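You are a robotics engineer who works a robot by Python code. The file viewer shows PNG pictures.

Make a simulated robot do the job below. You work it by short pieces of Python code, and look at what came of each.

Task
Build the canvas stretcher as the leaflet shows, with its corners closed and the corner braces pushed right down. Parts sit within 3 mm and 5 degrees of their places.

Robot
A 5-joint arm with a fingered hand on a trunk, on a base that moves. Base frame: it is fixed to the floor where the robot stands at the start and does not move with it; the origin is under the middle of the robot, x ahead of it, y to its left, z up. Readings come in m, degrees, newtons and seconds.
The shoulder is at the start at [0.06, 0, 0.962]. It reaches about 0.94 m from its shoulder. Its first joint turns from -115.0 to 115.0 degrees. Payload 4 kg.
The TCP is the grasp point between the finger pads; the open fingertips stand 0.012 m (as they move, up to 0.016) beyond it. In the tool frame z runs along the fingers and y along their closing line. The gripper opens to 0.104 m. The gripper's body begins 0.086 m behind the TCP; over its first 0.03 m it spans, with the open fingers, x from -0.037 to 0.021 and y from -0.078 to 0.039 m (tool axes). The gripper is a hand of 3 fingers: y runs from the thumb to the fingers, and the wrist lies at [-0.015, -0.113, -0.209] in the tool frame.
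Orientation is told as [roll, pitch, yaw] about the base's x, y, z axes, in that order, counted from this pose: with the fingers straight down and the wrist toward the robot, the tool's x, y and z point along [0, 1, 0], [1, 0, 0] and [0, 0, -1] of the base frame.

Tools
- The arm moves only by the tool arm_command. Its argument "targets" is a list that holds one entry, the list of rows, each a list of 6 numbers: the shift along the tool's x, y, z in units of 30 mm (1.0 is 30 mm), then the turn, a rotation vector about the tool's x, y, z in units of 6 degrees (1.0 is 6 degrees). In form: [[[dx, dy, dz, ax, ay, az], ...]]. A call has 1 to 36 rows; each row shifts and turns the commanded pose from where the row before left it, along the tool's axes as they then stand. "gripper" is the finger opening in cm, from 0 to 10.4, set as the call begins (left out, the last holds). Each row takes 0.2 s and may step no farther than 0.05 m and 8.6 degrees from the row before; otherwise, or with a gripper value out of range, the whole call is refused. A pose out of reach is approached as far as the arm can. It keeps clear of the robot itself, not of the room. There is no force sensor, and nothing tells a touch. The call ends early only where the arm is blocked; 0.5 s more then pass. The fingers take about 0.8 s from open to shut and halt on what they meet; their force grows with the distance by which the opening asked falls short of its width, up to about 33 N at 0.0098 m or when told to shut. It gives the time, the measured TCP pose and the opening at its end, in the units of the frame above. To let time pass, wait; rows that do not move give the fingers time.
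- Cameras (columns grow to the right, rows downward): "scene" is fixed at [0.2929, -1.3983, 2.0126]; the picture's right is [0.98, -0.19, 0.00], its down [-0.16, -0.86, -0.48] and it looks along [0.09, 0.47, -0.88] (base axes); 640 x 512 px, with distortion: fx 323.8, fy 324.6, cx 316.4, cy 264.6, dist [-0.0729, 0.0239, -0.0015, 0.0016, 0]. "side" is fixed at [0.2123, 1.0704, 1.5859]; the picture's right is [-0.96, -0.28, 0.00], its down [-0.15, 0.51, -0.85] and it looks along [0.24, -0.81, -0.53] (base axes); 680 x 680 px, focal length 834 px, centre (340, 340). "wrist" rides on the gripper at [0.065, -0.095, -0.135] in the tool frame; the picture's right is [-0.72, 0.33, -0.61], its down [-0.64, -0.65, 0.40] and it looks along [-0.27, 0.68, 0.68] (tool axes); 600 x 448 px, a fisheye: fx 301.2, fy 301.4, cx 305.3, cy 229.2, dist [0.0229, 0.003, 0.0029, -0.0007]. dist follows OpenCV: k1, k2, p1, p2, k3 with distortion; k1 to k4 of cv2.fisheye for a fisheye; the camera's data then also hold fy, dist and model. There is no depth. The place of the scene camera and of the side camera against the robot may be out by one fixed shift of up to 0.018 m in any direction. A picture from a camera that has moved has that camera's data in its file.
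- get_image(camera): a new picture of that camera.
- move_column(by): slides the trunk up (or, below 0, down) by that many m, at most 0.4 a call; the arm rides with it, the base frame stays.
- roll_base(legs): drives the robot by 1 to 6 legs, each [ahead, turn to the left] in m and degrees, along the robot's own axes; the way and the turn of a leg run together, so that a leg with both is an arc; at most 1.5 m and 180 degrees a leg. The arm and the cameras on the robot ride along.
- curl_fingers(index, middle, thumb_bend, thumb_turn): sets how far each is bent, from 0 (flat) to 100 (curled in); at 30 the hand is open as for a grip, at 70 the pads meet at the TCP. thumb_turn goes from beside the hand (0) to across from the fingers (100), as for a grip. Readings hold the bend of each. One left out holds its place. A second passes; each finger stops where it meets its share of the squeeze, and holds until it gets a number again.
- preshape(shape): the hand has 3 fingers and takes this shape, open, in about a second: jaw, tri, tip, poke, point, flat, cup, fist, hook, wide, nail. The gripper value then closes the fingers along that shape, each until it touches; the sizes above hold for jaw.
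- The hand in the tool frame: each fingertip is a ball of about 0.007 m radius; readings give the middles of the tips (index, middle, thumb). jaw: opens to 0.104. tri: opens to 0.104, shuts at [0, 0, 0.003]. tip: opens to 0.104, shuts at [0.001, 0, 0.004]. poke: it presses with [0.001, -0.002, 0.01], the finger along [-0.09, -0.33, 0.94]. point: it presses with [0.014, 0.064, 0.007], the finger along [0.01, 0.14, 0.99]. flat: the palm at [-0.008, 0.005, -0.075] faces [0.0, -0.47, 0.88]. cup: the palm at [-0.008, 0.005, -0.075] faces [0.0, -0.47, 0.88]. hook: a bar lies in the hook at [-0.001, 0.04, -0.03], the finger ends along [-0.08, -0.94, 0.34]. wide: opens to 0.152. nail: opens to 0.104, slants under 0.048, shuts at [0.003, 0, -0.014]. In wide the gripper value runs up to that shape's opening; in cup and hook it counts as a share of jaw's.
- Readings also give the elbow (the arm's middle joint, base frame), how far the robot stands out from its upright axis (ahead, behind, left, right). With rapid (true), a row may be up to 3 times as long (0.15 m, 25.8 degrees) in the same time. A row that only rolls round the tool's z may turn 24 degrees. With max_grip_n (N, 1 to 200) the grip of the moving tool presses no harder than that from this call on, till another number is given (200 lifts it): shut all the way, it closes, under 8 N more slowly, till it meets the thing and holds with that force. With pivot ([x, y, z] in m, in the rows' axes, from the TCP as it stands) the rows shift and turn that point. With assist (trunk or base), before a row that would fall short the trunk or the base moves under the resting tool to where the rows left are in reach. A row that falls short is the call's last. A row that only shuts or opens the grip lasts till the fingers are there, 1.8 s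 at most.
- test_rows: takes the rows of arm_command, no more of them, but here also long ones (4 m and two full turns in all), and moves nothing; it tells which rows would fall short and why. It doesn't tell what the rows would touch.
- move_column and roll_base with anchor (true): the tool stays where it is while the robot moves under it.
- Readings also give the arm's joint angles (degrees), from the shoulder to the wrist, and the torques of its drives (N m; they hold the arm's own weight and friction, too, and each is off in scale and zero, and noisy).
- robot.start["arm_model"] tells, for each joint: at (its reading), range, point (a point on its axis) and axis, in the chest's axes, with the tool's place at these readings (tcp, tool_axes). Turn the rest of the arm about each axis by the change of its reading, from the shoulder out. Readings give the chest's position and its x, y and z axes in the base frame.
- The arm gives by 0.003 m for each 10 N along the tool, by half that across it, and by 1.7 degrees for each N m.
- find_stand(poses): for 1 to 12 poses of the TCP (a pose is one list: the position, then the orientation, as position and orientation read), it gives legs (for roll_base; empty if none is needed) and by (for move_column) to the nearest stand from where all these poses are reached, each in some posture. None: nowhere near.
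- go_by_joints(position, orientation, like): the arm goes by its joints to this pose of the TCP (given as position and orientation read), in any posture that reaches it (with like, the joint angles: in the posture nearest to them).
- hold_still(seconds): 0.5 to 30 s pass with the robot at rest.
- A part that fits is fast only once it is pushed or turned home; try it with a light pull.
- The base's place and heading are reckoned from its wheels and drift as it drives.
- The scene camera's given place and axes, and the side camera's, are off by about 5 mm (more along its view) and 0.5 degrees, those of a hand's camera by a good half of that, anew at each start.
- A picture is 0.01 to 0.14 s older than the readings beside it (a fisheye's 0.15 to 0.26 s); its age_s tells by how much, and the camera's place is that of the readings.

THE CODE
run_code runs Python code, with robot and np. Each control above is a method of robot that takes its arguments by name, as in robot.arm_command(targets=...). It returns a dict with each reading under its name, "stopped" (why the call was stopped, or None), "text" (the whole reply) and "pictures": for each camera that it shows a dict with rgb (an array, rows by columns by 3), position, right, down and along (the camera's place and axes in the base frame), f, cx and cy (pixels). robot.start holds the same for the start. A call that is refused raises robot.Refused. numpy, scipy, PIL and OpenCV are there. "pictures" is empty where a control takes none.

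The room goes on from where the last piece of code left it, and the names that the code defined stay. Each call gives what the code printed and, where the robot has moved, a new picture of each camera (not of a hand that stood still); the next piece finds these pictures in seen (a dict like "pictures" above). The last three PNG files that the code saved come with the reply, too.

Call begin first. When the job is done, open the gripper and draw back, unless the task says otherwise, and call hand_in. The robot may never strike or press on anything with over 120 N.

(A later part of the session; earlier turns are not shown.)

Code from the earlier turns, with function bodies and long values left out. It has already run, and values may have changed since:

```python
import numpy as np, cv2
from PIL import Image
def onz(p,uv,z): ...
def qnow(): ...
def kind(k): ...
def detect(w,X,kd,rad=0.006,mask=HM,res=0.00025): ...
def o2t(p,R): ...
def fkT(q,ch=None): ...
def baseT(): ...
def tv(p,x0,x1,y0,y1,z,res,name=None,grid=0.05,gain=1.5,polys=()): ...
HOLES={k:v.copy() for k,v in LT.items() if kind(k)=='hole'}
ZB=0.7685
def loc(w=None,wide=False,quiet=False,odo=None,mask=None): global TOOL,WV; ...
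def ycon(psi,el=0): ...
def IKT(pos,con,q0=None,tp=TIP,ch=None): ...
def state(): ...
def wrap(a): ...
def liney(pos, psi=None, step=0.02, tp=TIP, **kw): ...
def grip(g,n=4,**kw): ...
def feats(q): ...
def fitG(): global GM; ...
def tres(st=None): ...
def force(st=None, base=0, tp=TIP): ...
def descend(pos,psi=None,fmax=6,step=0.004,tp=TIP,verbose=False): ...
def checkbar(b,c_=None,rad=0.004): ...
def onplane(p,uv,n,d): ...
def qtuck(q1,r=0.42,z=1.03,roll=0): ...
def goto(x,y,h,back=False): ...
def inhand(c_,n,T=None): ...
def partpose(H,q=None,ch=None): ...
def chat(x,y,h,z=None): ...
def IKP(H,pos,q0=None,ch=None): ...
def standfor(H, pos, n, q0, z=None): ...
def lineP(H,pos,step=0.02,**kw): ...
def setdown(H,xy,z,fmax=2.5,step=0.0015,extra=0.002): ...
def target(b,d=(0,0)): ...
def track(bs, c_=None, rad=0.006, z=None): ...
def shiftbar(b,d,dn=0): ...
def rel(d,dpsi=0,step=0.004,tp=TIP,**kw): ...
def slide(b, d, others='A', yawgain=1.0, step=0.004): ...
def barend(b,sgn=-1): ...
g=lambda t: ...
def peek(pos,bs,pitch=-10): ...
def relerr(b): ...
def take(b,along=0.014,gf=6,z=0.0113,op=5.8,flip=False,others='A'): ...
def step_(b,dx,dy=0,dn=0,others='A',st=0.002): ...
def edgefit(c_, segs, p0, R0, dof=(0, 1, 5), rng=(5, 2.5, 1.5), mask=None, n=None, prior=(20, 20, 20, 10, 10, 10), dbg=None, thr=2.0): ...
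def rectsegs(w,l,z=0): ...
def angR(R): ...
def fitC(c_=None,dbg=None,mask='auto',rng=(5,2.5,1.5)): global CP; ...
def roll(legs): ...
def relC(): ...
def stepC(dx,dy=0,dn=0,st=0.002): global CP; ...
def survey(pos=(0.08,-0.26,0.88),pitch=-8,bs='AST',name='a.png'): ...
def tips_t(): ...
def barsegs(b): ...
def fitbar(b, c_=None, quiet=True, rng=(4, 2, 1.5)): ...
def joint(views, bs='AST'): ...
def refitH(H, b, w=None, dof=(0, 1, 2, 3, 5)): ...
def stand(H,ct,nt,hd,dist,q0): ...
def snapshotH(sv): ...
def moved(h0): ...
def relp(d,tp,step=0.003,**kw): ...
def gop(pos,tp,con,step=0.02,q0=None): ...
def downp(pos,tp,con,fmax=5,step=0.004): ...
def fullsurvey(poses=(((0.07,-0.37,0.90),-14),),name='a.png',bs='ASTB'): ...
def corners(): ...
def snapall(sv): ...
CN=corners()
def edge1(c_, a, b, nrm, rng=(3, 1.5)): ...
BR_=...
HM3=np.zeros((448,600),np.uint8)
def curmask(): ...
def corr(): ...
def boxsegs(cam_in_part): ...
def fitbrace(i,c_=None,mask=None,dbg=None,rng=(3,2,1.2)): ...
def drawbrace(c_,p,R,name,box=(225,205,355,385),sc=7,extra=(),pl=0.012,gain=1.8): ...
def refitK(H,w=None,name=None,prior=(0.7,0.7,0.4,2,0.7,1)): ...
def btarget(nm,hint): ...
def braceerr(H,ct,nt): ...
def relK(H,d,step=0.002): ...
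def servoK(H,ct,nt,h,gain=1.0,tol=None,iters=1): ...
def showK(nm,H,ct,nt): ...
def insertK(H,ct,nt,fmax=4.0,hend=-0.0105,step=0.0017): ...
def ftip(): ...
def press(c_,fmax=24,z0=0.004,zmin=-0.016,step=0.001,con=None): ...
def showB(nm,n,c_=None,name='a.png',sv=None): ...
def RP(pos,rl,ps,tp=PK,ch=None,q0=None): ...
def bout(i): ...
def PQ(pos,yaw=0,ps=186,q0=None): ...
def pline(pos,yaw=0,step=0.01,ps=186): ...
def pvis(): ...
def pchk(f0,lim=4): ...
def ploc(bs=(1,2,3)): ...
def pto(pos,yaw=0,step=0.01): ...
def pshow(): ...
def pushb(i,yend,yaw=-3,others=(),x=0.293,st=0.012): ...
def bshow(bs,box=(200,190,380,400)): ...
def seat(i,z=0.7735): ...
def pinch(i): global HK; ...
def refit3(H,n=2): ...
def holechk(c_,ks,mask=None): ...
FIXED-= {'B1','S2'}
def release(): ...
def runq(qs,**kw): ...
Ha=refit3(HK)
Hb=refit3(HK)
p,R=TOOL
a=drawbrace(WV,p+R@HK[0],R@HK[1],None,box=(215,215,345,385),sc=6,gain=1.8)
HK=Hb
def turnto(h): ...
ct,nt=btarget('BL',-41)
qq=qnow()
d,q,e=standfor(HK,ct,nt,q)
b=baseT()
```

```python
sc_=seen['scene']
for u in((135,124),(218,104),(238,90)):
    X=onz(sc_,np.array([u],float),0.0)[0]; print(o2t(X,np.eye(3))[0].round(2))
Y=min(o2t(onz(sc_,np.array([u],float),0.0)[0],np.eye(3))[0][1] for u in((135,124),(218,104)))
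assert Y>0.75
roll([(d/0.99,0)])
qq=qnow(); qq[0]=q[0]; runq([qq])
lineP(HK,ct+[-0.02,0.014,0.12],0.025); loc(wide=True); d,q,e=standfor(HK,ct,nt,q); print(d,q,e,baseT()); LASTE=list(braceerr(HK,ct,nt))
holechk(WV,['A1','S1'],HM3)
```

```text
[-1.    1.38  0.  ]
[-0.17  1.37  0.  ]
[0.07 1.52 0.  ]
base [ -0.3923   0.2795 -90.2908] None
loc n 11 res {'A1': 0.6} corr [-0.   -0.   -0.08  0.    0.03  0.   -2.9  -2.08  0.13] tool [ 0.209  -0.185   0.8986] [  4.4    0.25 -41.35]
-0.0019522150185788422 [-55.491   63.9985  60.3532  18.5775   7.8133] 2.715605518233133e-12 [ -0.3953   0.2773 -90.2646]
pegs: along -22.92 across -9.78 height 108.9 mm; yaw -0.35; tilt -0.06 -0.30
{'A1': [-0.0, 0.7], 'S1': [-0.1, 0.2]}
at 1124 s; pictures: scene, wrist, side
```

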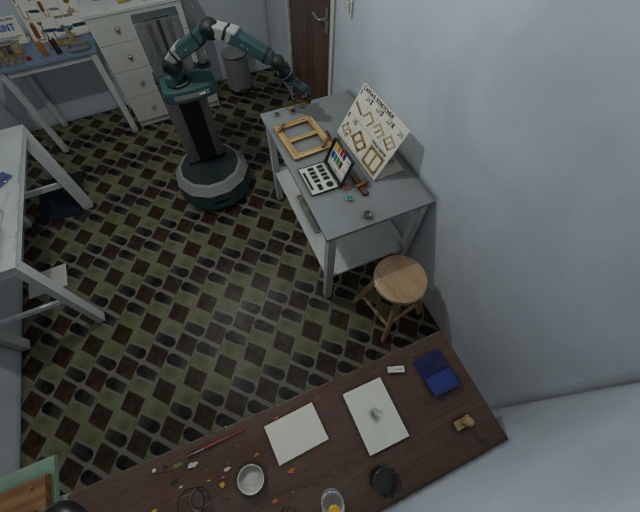

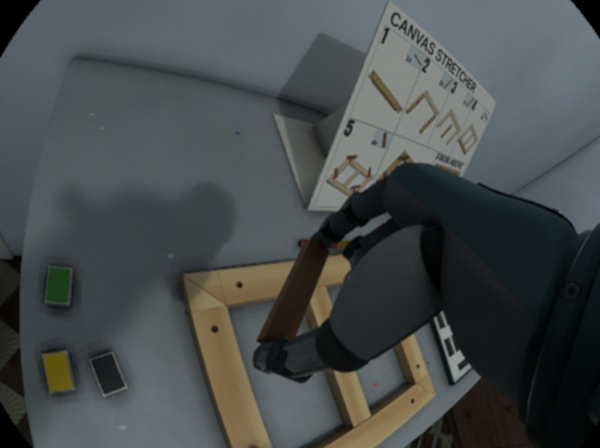

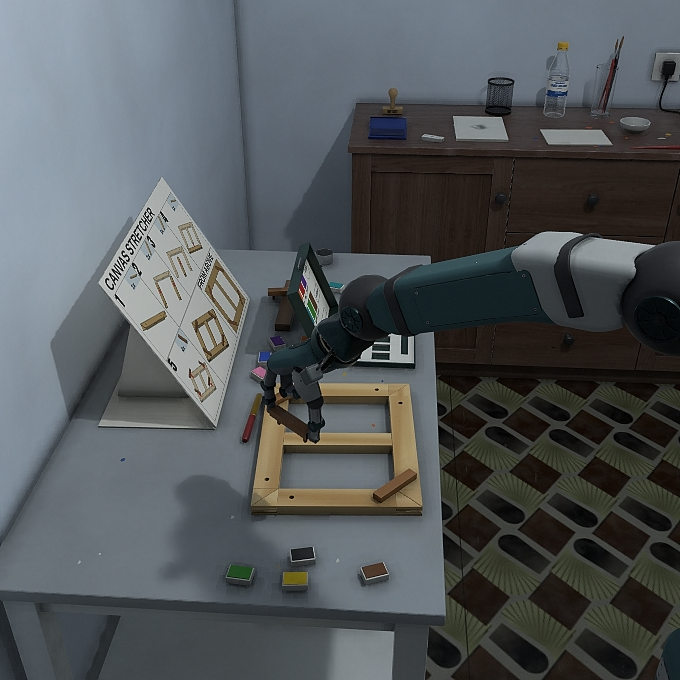

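```python
FIXED-={'A1','S1'}
def remeasure(nm,ks,H,ct,hs=(0.06,0.04)):
    acc={k:[] for k in ks}
    for h in hs:
        lineP(H,ct+[0,0,h])
        for rep in range(2):
            loc(quiet=rep>0); holechk(WV,ks,HM3)
            for k in ks:
                u=detect(WV,HOLES[k],kind(k),rad=0.004,mask=HM3)
                if u is not None: acc[k].append(onz(WV,u,ZB)[0])
    for k in ks: HOLES[k]=np.mean(acc[k],0)
    CN[nm]=(HOLES[ks[0]],HOLES[ks[1]]); print('spacing %.2f'%(np.linalg.norm(CN[nm][0]-CN[nm][1])*1e3))
print('old spacing',np.linalg.norm(CN['BL'][0]-CN['BL'][1]))
remeasure('BL',['A1','S1'],HK,ct)
ct,nt=btarget('BL',-41); print(ct,nt); LASTE=list(braceerr(HK,ct,nt))
tv(WV,0.17,0.30,-0.26,-0.13,ZB,0.00013,'b.png',grid=0)
servoK(HK,ct,nt,0.016,iters=2,tol=0.0005); servoK(HK,ct,nt,0.011,iters=2,tol=0.0005); showK('BL',HK,ct,nt)
```

```text
old spacing 0.05385734947599968
loc n 6 res {'green': 0.7} corr [-0.21  0.3   0.25 -0.03  0.05  0.05 -0.21  0.3   0.01] tool [ 0.2356 -0.1915  0.839 ] [  4.79   0.01 -41.09]
{'A1': [-0.1, 0.8], 'S1': [-0.3, 0.3]}
{'A1': [-0.2, 0.9], 'S1': [-0.3, 0.3]}
loc n 5 res {'green': 0.9} corr [ 0.18  0.27  0.31 -0.01  0.05  0.08  0.18  0.27  0.03] tool [ 0.2325 -0.1937  0.8168] [  4.7    0.01 -41.19]
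{'A1': [-0.3, 1.1], 'S1': [-0.4, 0.2]}
{'A1': [-0.3, 1.2], 'S1': [-0.4, 0.3]}
spacing 53.47
[ 0.2329 -0.1927  0.7785] -40.460898732356895
pegs: along 1.15 across -1.11 height 27.1 mm; yaw -0.83; tilt 0.18 0.00
pegs: along -1.23 across 1.24 height 16.0 mm; yaw -0.75; tilt 0.18 0.09
pegs: along -1.38 across -0.96 height 16.8 mm; yaw -0.81; tilt 0.20 0.00
pegs: along 1.20 across -0.05 height 10.6 mm; yaw -0.77; tilt 0.17 0.07
pegs: along -0.81 across 0.36 height 10.2 mm; yaw -0.75; tilt 0.18 0.09
pegs: along -0.81 across 0.36 height 10.2 mm; yaw -0.75; tilt 0.18 0.09
at 1134 s; pictures: scene, wrist, side, b.png, a.png
```

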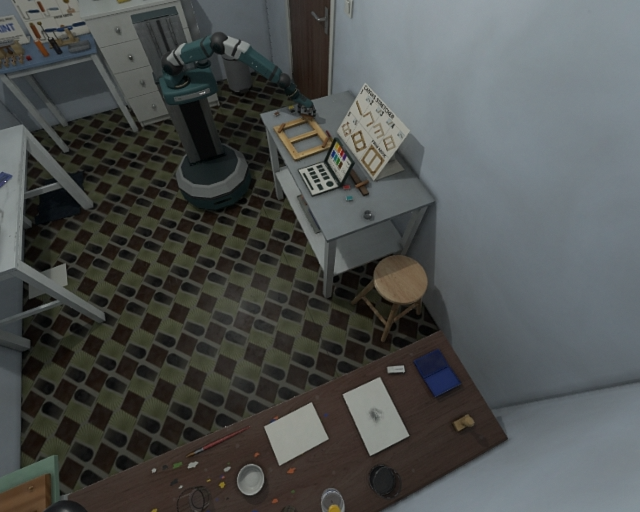

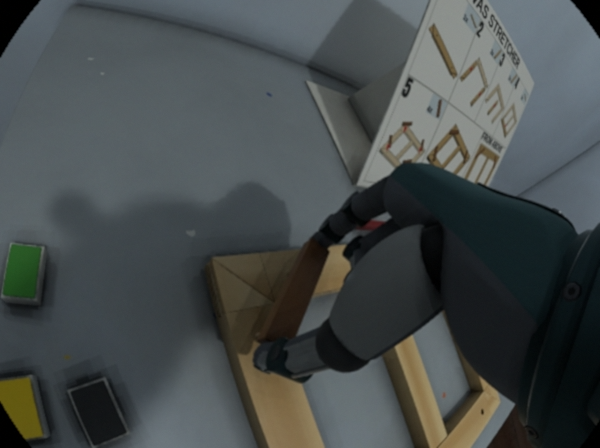

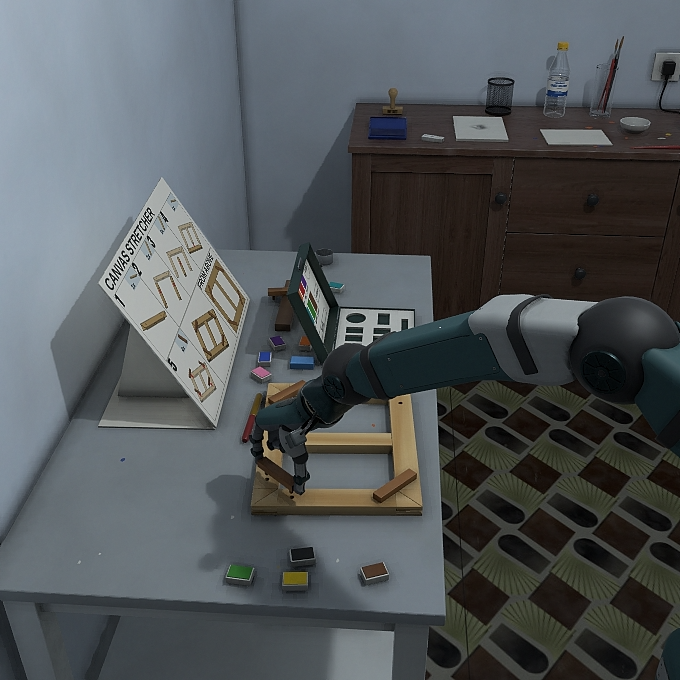

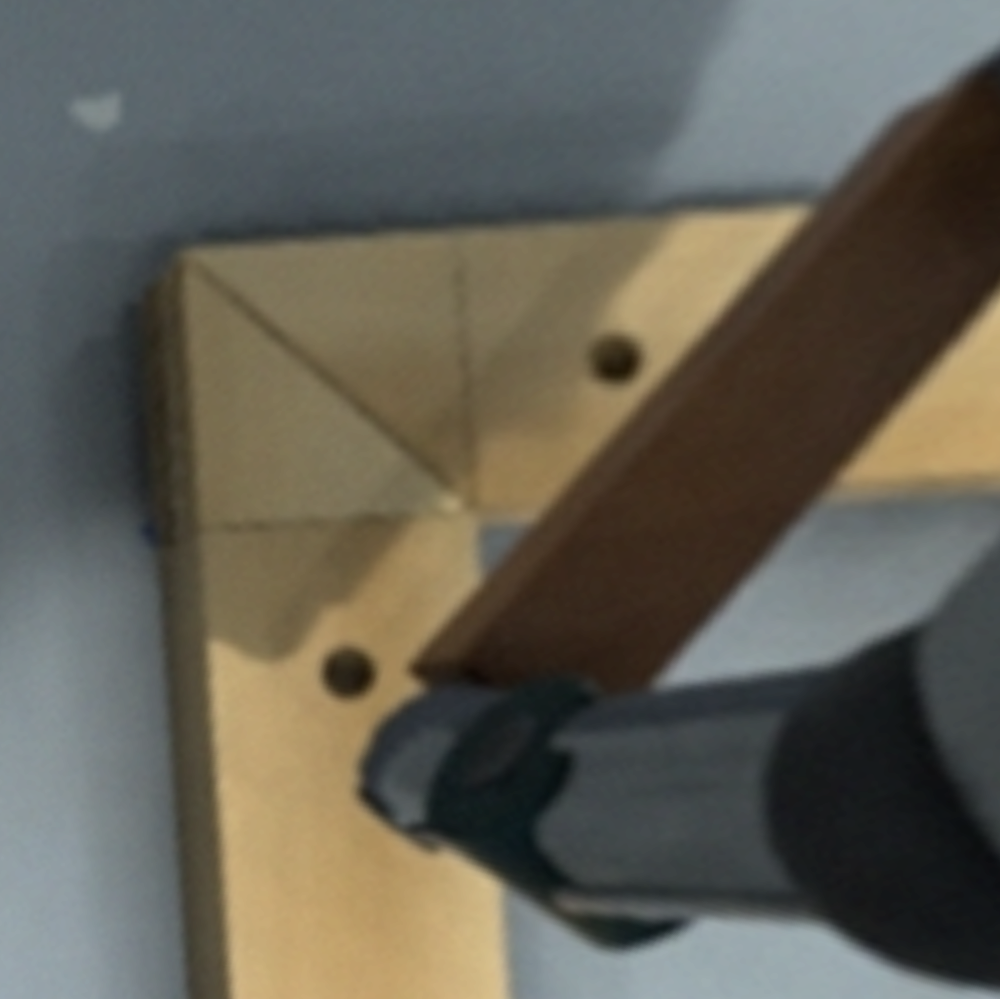

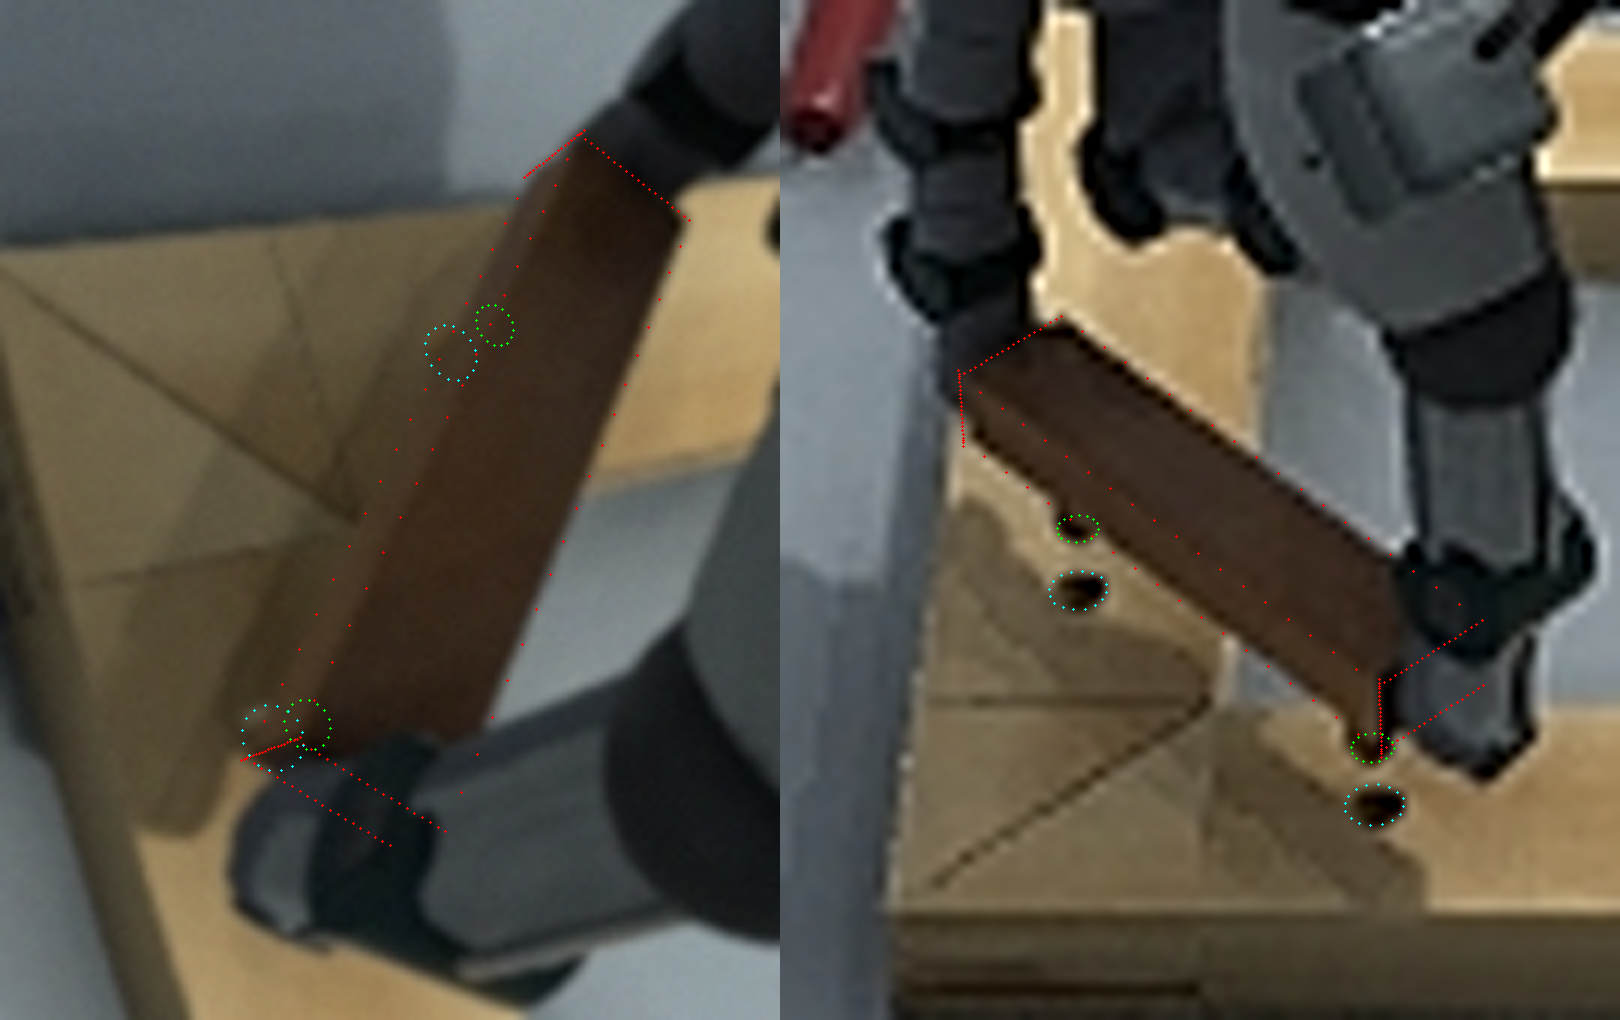

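```python
servoK(HK,ct,nt,0.003,gain=0.8,iters=3,tol=0.0005); showK('BL',HK,ct,nt)
import shutil; shutil.copy('a.png','b.png')
if np.hypot(*LASTE[0][:2])<0.0009:
    print(insertK(HK,ct,nt,hend=-0.0092)); showK('BL',HK,ct,nt)
```

```text
pegs: along 0.36 across 0.38 height 4.6 mm; yaw -0.76; tilt 0.19 0.07
pegs: along -0.37 across 0.26 height 2.5 mm; yaw -0.76; tilt 0.21 0.06
pegs: along -0.37 across 0.26 height 2.5 mm; yaw -0.76; tilt 0.21 0.06
pegs: along 0.42 across -0.45 height 0.8 mm; yaw -0.78; tilt 0.23 0.02
   F [-0.8  0.2  0.9]
pegs: along 0.61 across -0.41 height -0.6 mm; yaw -0.79; tilt 0.17 0.05
   F [-0.4  0.3  0.3]
pegs: along -1.04 across 0.08 height -2.8 mm; yaw -0.78; tilt 0.22 0.07
   F [ 0.1 -0.5 -0. ]
pegs: along -0.60 across 0.18 height -3.6 mm; yaw -0.78; tilt 0.16 0.06
   F [ 0.  -0.2  0.3]
pegs: along 0.11 across -0.23 height -5.9 mm; yaw -0.78; tilt 0.12 0.06
   F [-0.4  0.6  0.7]
pegs: along 0.36 across -0.16 height -7.2 mm; yaw -0.76; tilt 0.20 0.05
   F [-0.6  0.5  0.5]
pegs: along 0.66 across -0.02 height -9.4 mm; yaw -0.76; tilt 0.23 0.05
   F [-1.2  0.3  0.7]
True
pegs: along 0.66 across -0.02 height -9.4 mm; yaw -0.76; tilt 0.23 0.05
at 1145 s; pictures: scene, wrist, side, b.png, a.png
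```

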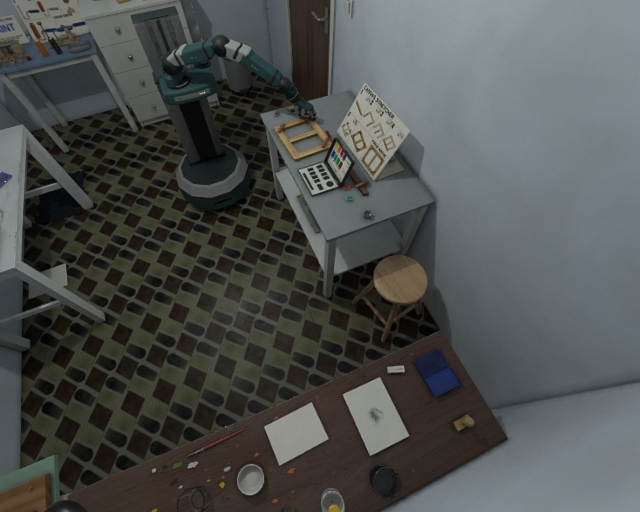

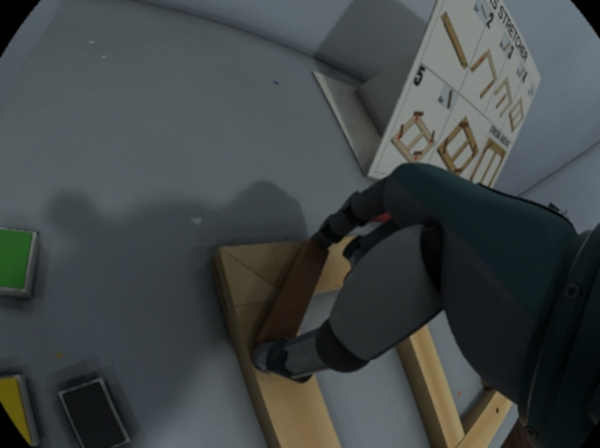

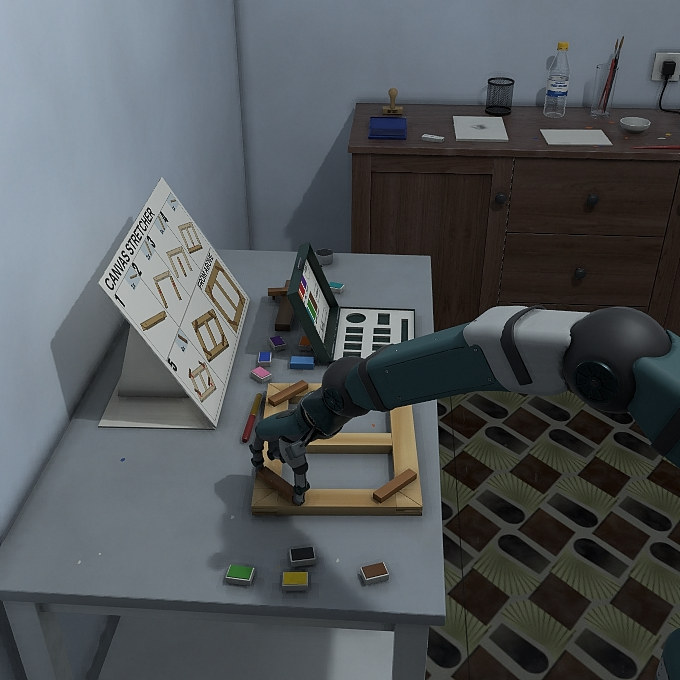

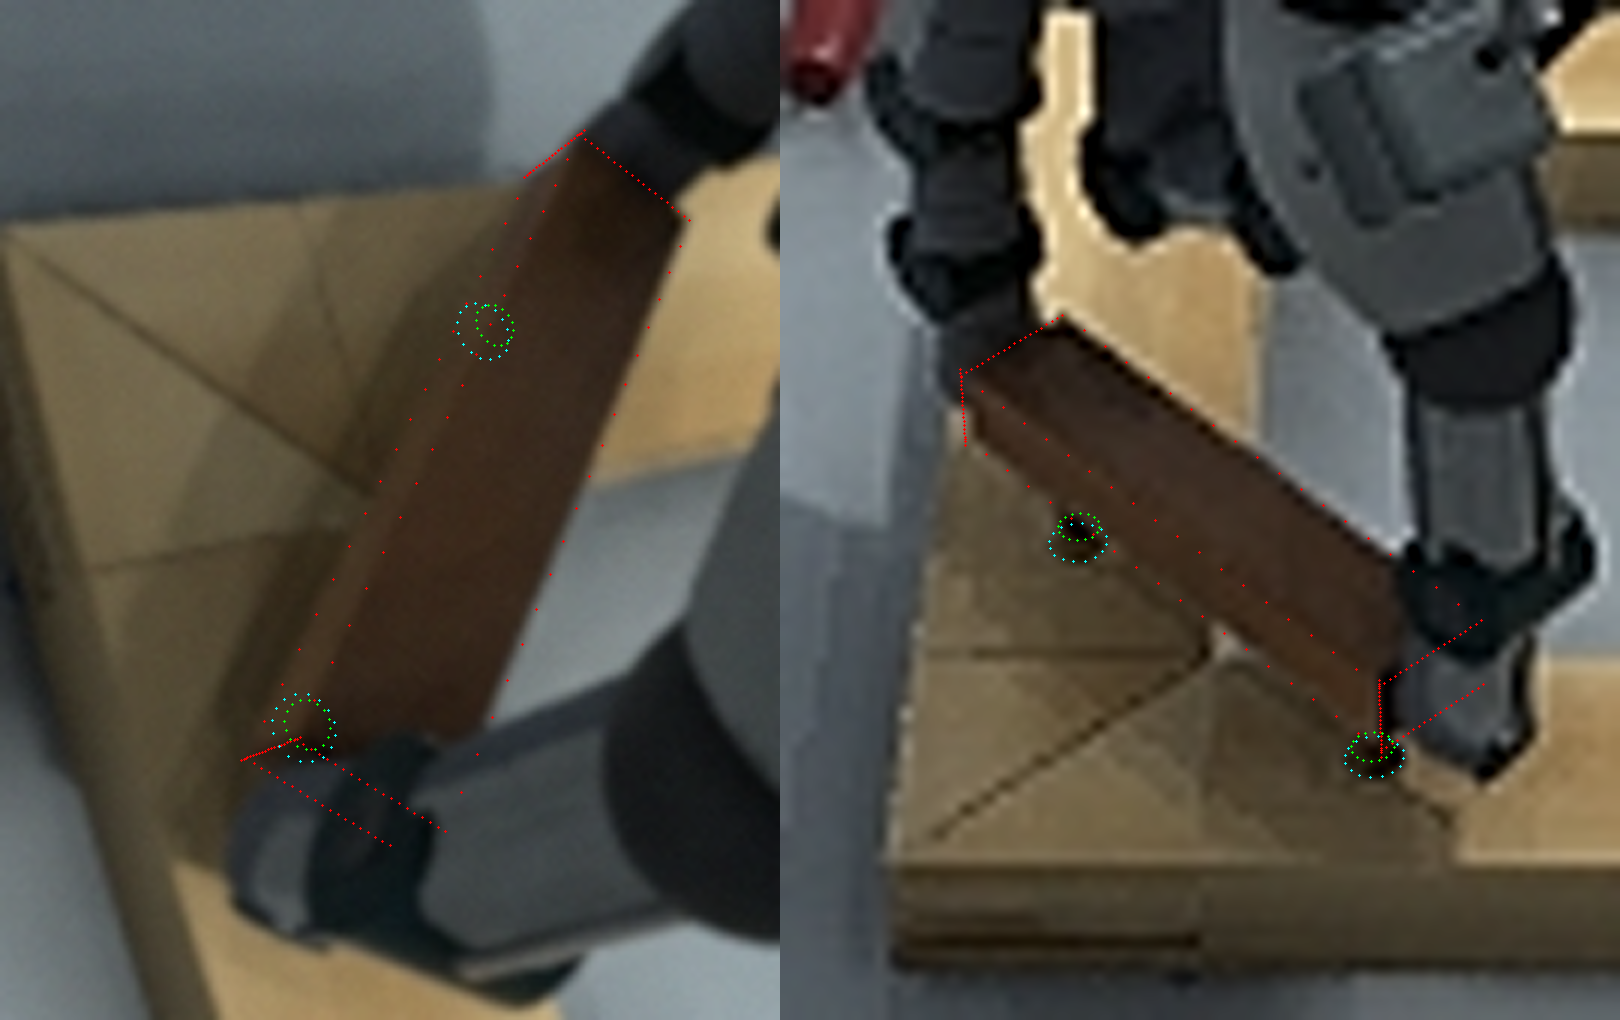

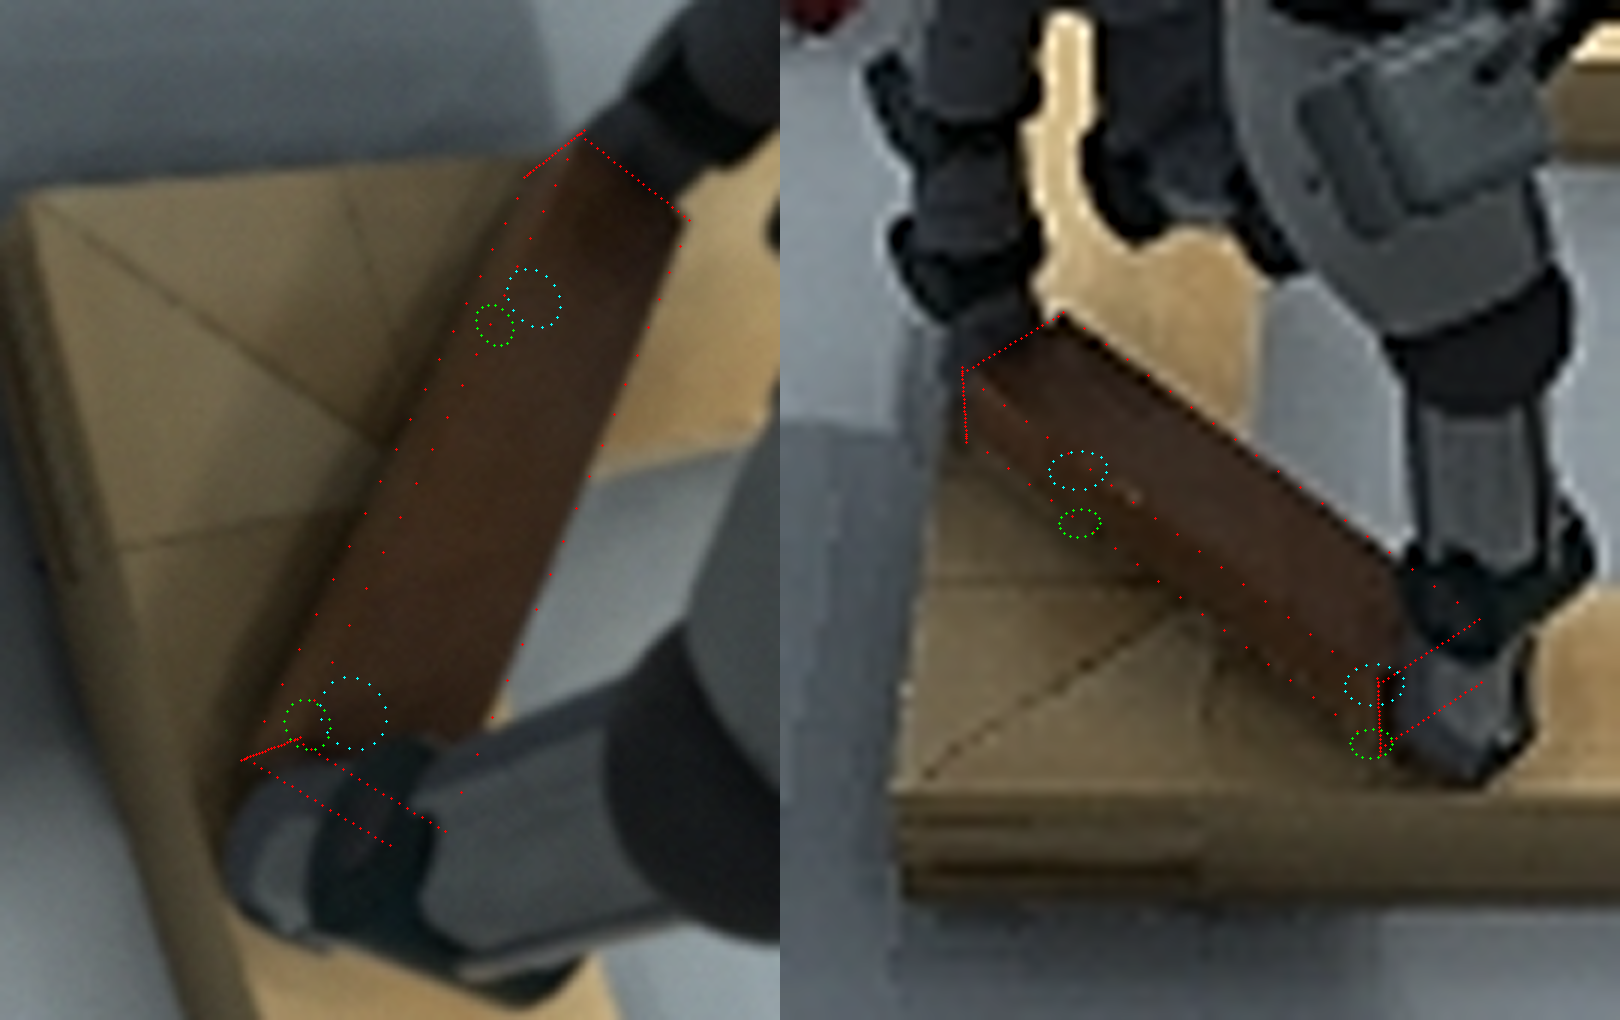

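```python
release(); showB('BL',-41); BR_[2]=(ct.copy(),nt); fitbrace(2,mask=HM3)
relK(HK,[0,0,0.10],0.02); runq([qtuck(-62,r=0.45,z=1.03)]); grip(9.0,3); state()
turnto(-90.0)
roll([(0.6,0)]); loc(wide=True); print(baseT())
```

```text
[ 0.2 -0.1 -0.9]
t 1146.9 tip [ 0.2326 -0.1932  0.7771] yaw -41.22 tilt 4.77 el 0.02 q [-55.2  63.4  61.1  18.2   7.9] w 0.0856 tq [ -1.28 -32.4   -7.28  -0.79  -0.01]
[ 0.4 -0.6 -1. ]
loc n 6 res {'green': 0.8} corr [-0.05  0.19  0.27 -0.01  0.05 -0.01 -0.05  0.19  0.  ] tool [ 0.2335 -0.192   0.8232] [  4.76  -0.05 -41.12]
brace 2 [ 0.2331 -0.1927] n -40.63 moved 0.2 res 0.31 pts 90
t 1155.0 tip [0.0094 0.0193 1.0287] yaw -28.00 tilt -0.24 el -0.31 q [-61.8  -4.7 123.6  24.4  -0.4] w 0.0896 tq [ -1.28 -12.76  -7.54  -0.77  -0.04]
base [ -0.3976  -0.3118 -90.4646] None
loc n 7 res {'red': 2.0} corr [-0.   -0.   -0.17  0.02  0.01  0.   -1.08 -1.86  0.41] tool [ 0.0076 -0.5744  1.0313] [ -0.26   0.38 -27.97]
[ -0.3986  -0.3135 -90.0587]
at 1159 s; pictures: scene, wrist, side, a.png
```

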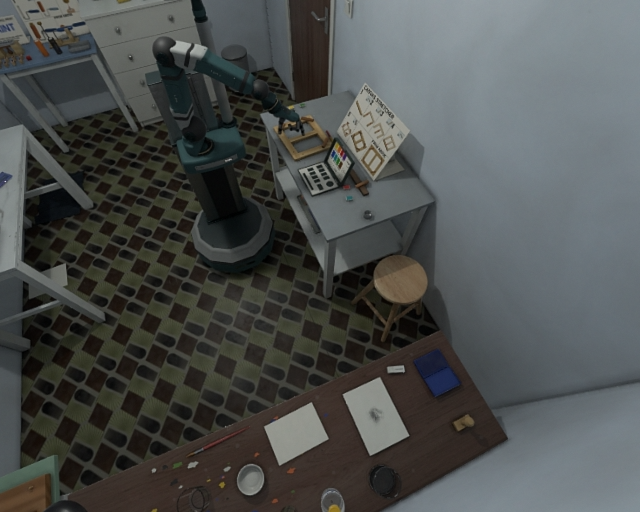

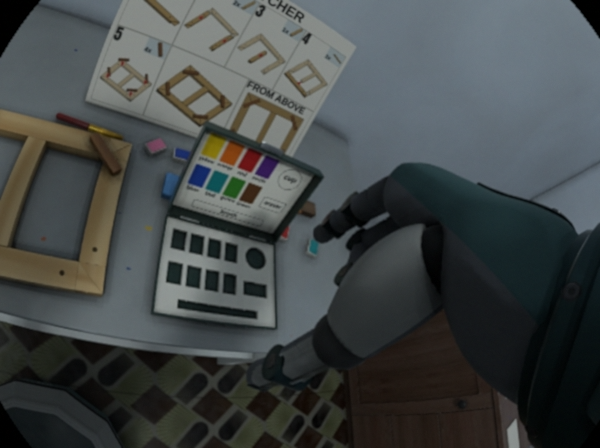

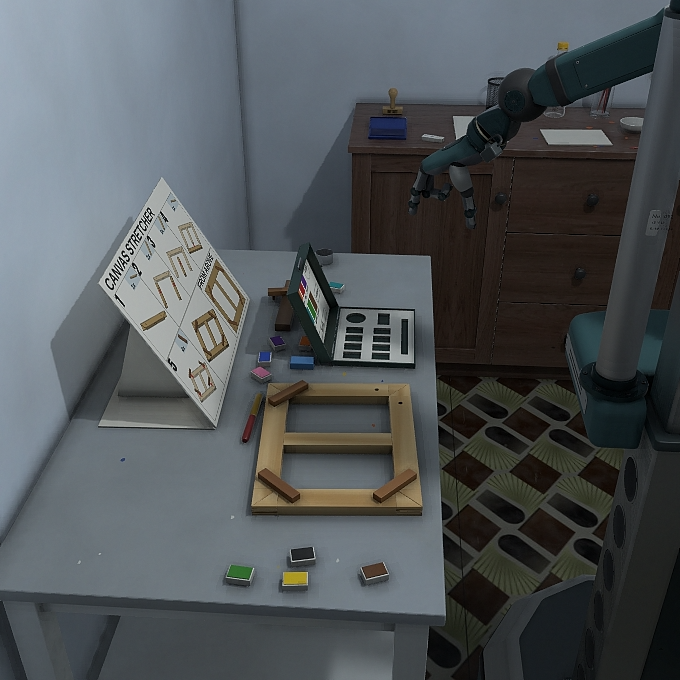

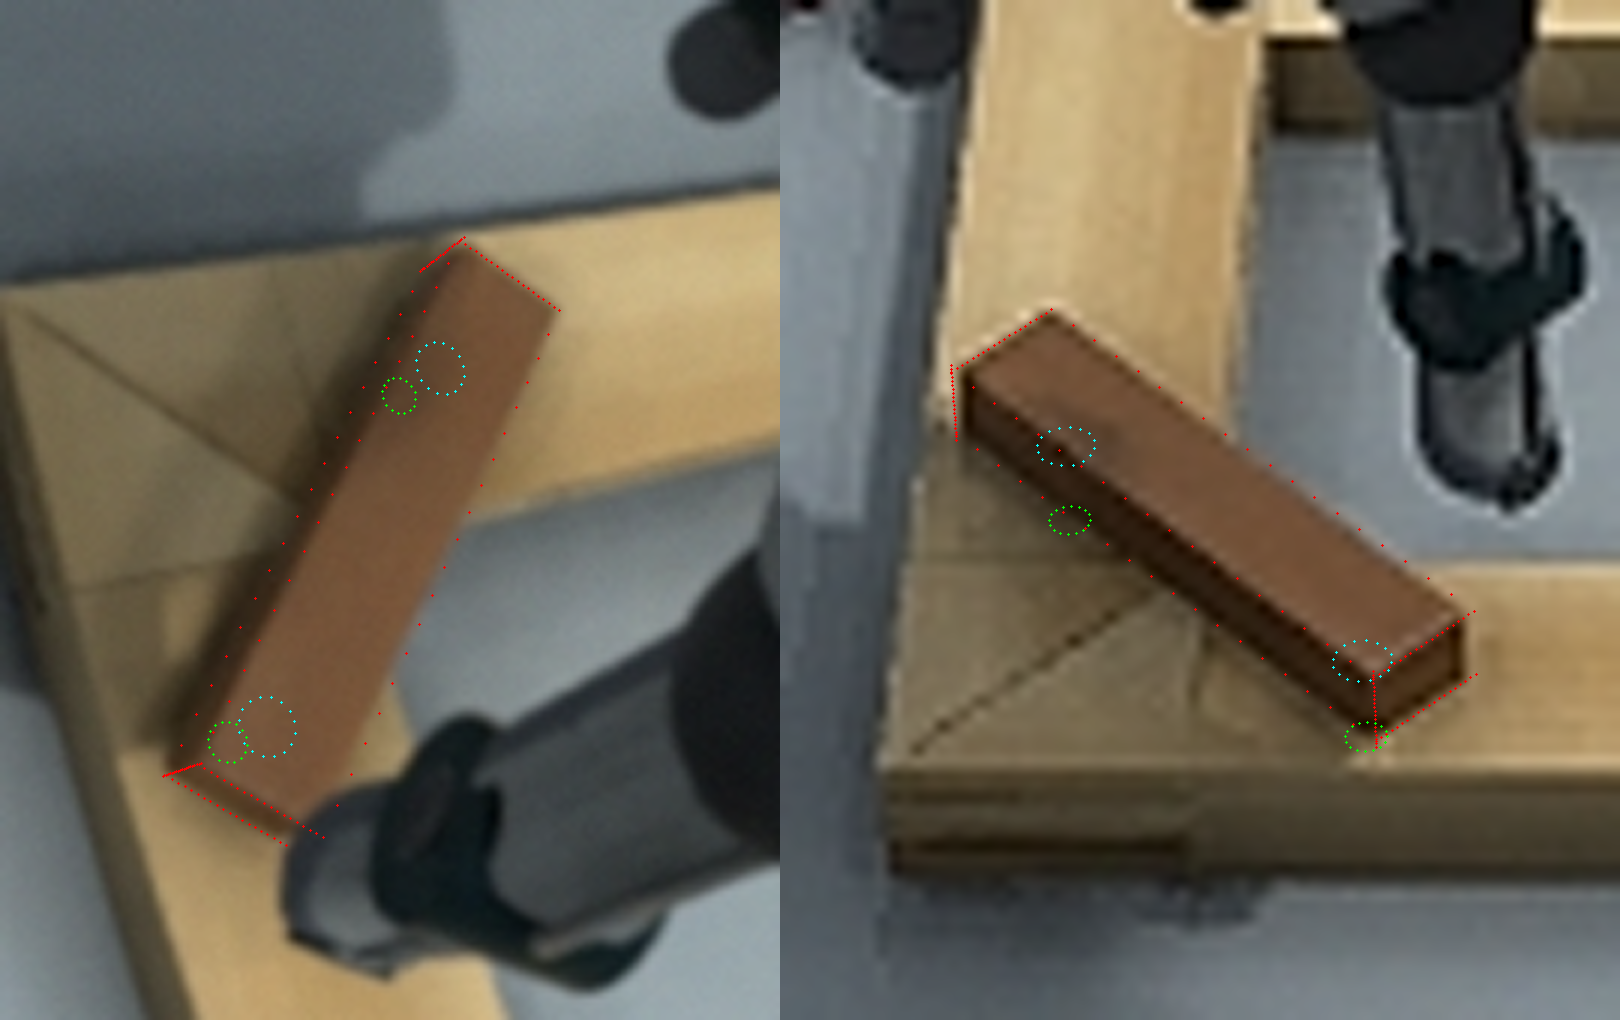

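```python
roll([((baseT()[1]+0.94)/0.99,0)]); roll([(0,25)])
q=IKT(BR_[1][0]+[-0.02,-0.03,0.20],ycon(BR_[1][1]),[-80,30,80,30,10]); print(q); runq([q]); loc(wide=True); print(baseT())
d,e,n=fitbrace(1,mask=HM3); assert d<0.002 and n>80
qg=IKT(BR_[1][0],ycon(BR_[1][1]),q); p,R=fkT(qg); print(qg,'wrist',(p+R@[-0.015,-0.113,-0.209]).round(3),'cam',(p+R@[0.065,-0.095,-0.135]).round(3),'body corner',(p+R@[0.021,-0.078,-0.116]).round(3),(p+R@[0.024,-0.068,-0.08]).round(3),(p+R@[0.024,-0.068,-0.03]).round(3))
f0=force()
liney(BR_[1][0]+[0,-0.02,0.09],BR_[1][1]); print(force()-f0)
liney(BR_[1][0]+[0,-0.002,0.028],BR_[1][1]); print(force()-f0); state()
loc(); fitbrace(1,mask=HM3)
bshow((1,))
```

```text
base [ -0.404   -0.9555 -89.9587] None
base [ -0.3998  -0.9588 -64.5587] None
[-81.069   35.7209  77.7185  29.1413   9.7999]
loc n 4 res {} corr [ 0.    0.   -0.12 -0.01 -0.   -0.    3.22  4.35 -0.08] tool [ 0.2814 -0.7977  0.9783] [6.01 0.09 8.3 ]
[ -0.3966  -0.9544 -64.7343]
brace 1 [ 0.2974 -0.7696] n 8.46 moved 0.1 res 0.19 pts 138
[-82.716   56.4549  75.6712  10.2667  11.742 ] wrist [ 0.192 -0.827  0.986] cam [ 0.197 -0.737  0.922] body corner [ 0.219 -0.775  0.898] [ 0.228 -0.766  0.863] [ 0.227 -0.76   0.813]
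[ 0.8934  0.986  -1.2709]
[ 0.0394 -0.6476  0.0966]
t 1170.2 tip [ 0.297  -0.7715  0.8062] yaw 8.70 tilt 6.82 el -0.25 q [-82.6  53.3  76.2  13.2  11.3] w 0.0896 tq [ -1.6  -30.25  -6.97  -0.88   0.01]
loc n 1 res {} corr [ 0.12  0.14  0.    0.   -0.   -0.    0.12  0.14  0.  ] tool [ 0.297  -0.7723  0.809 ] [6.82 0.31 8.66]
brace 1 [ 0.2972 -0.7698] n 8.57 moved 0.3 res 0.19 pts 117
at 1171 s; pictures: scene, wrist, side, a.png
```

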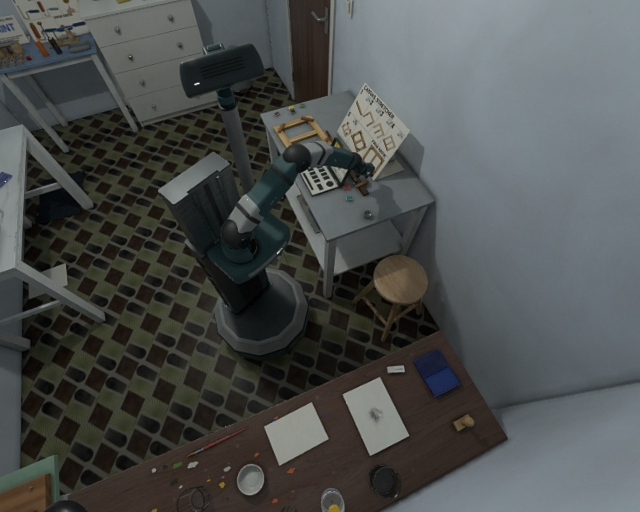

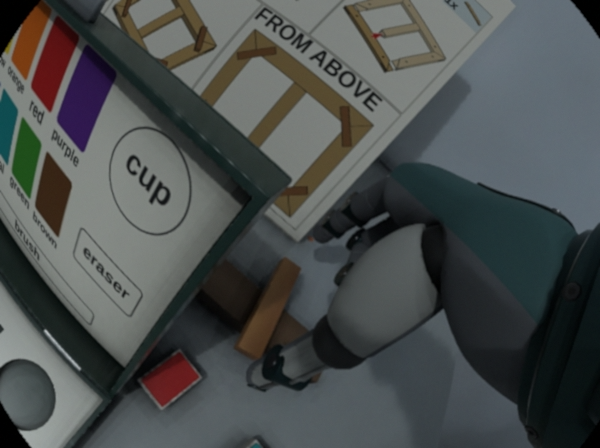

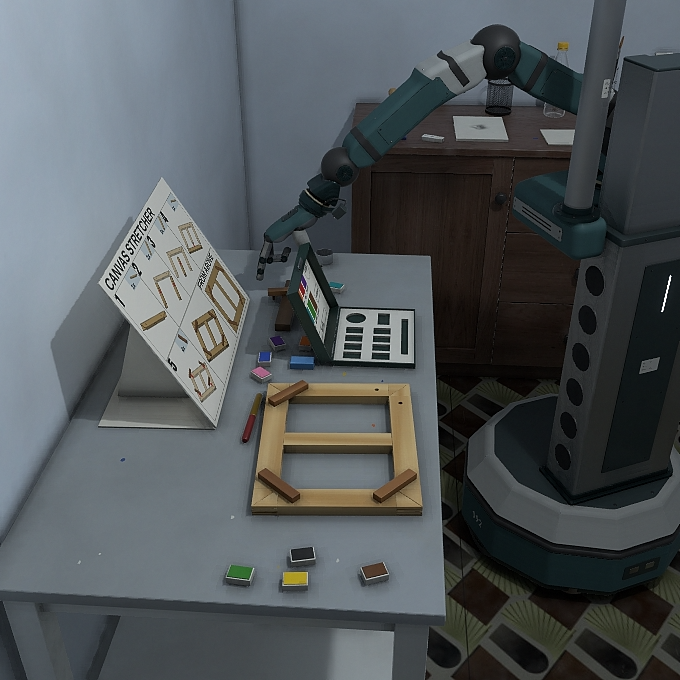

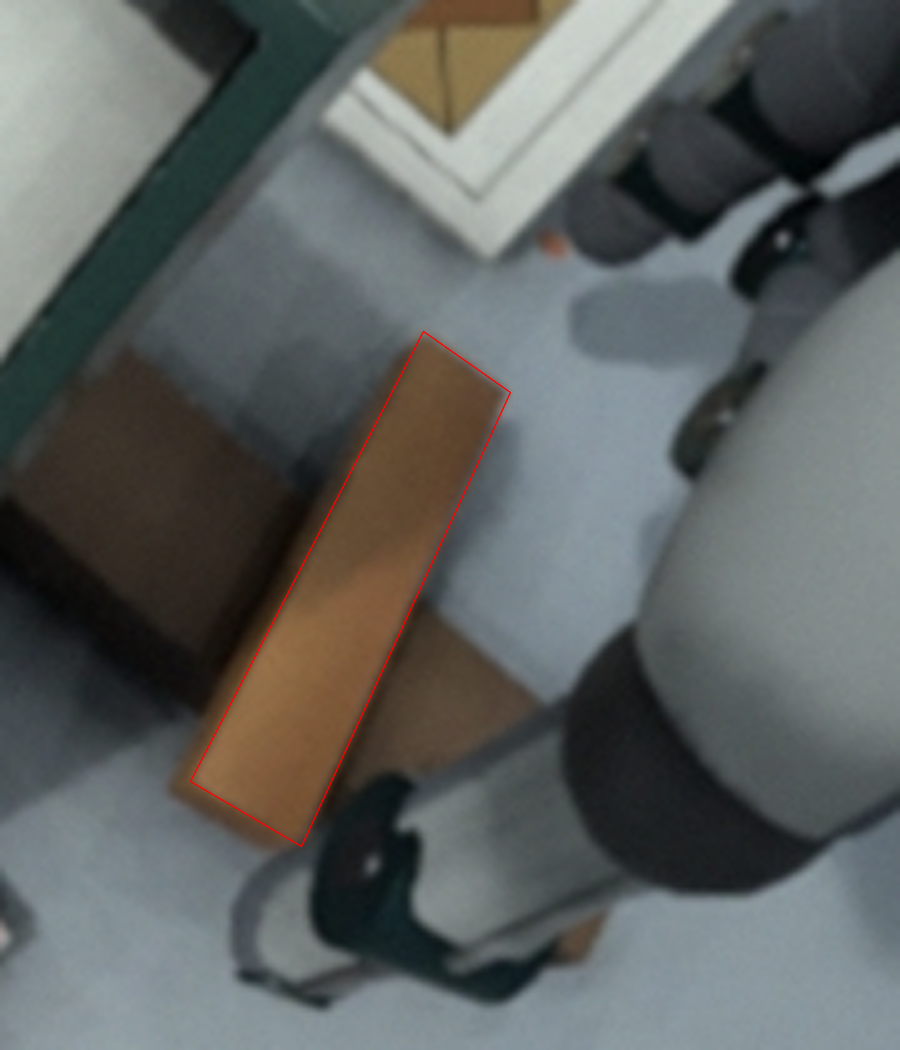

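```python
seat(1); bshow((1,),(220,190,400,400))
```

```text
brace 1 [ 0.2967 -0.7698] n 8.35 moved 0.6 res 0.20 pts 91
brace 1 [ 0.2966 -0.7697] n 8.41 moved 0.1 res 0.22 pts 88
tip err (along, across, up) [-0.1  1.3  0.1] yaw -0.2 el 0.24
brace 1 [ 0.2973 -0.7698] n 8.43 moved 0.7 res 0.23 pts 90
tip err (along, across, up) [-0.3  0.1  0.2] yaw -0.2 el 0.22
at 1178 s; pictures: scene, wrist, side, a.png
```

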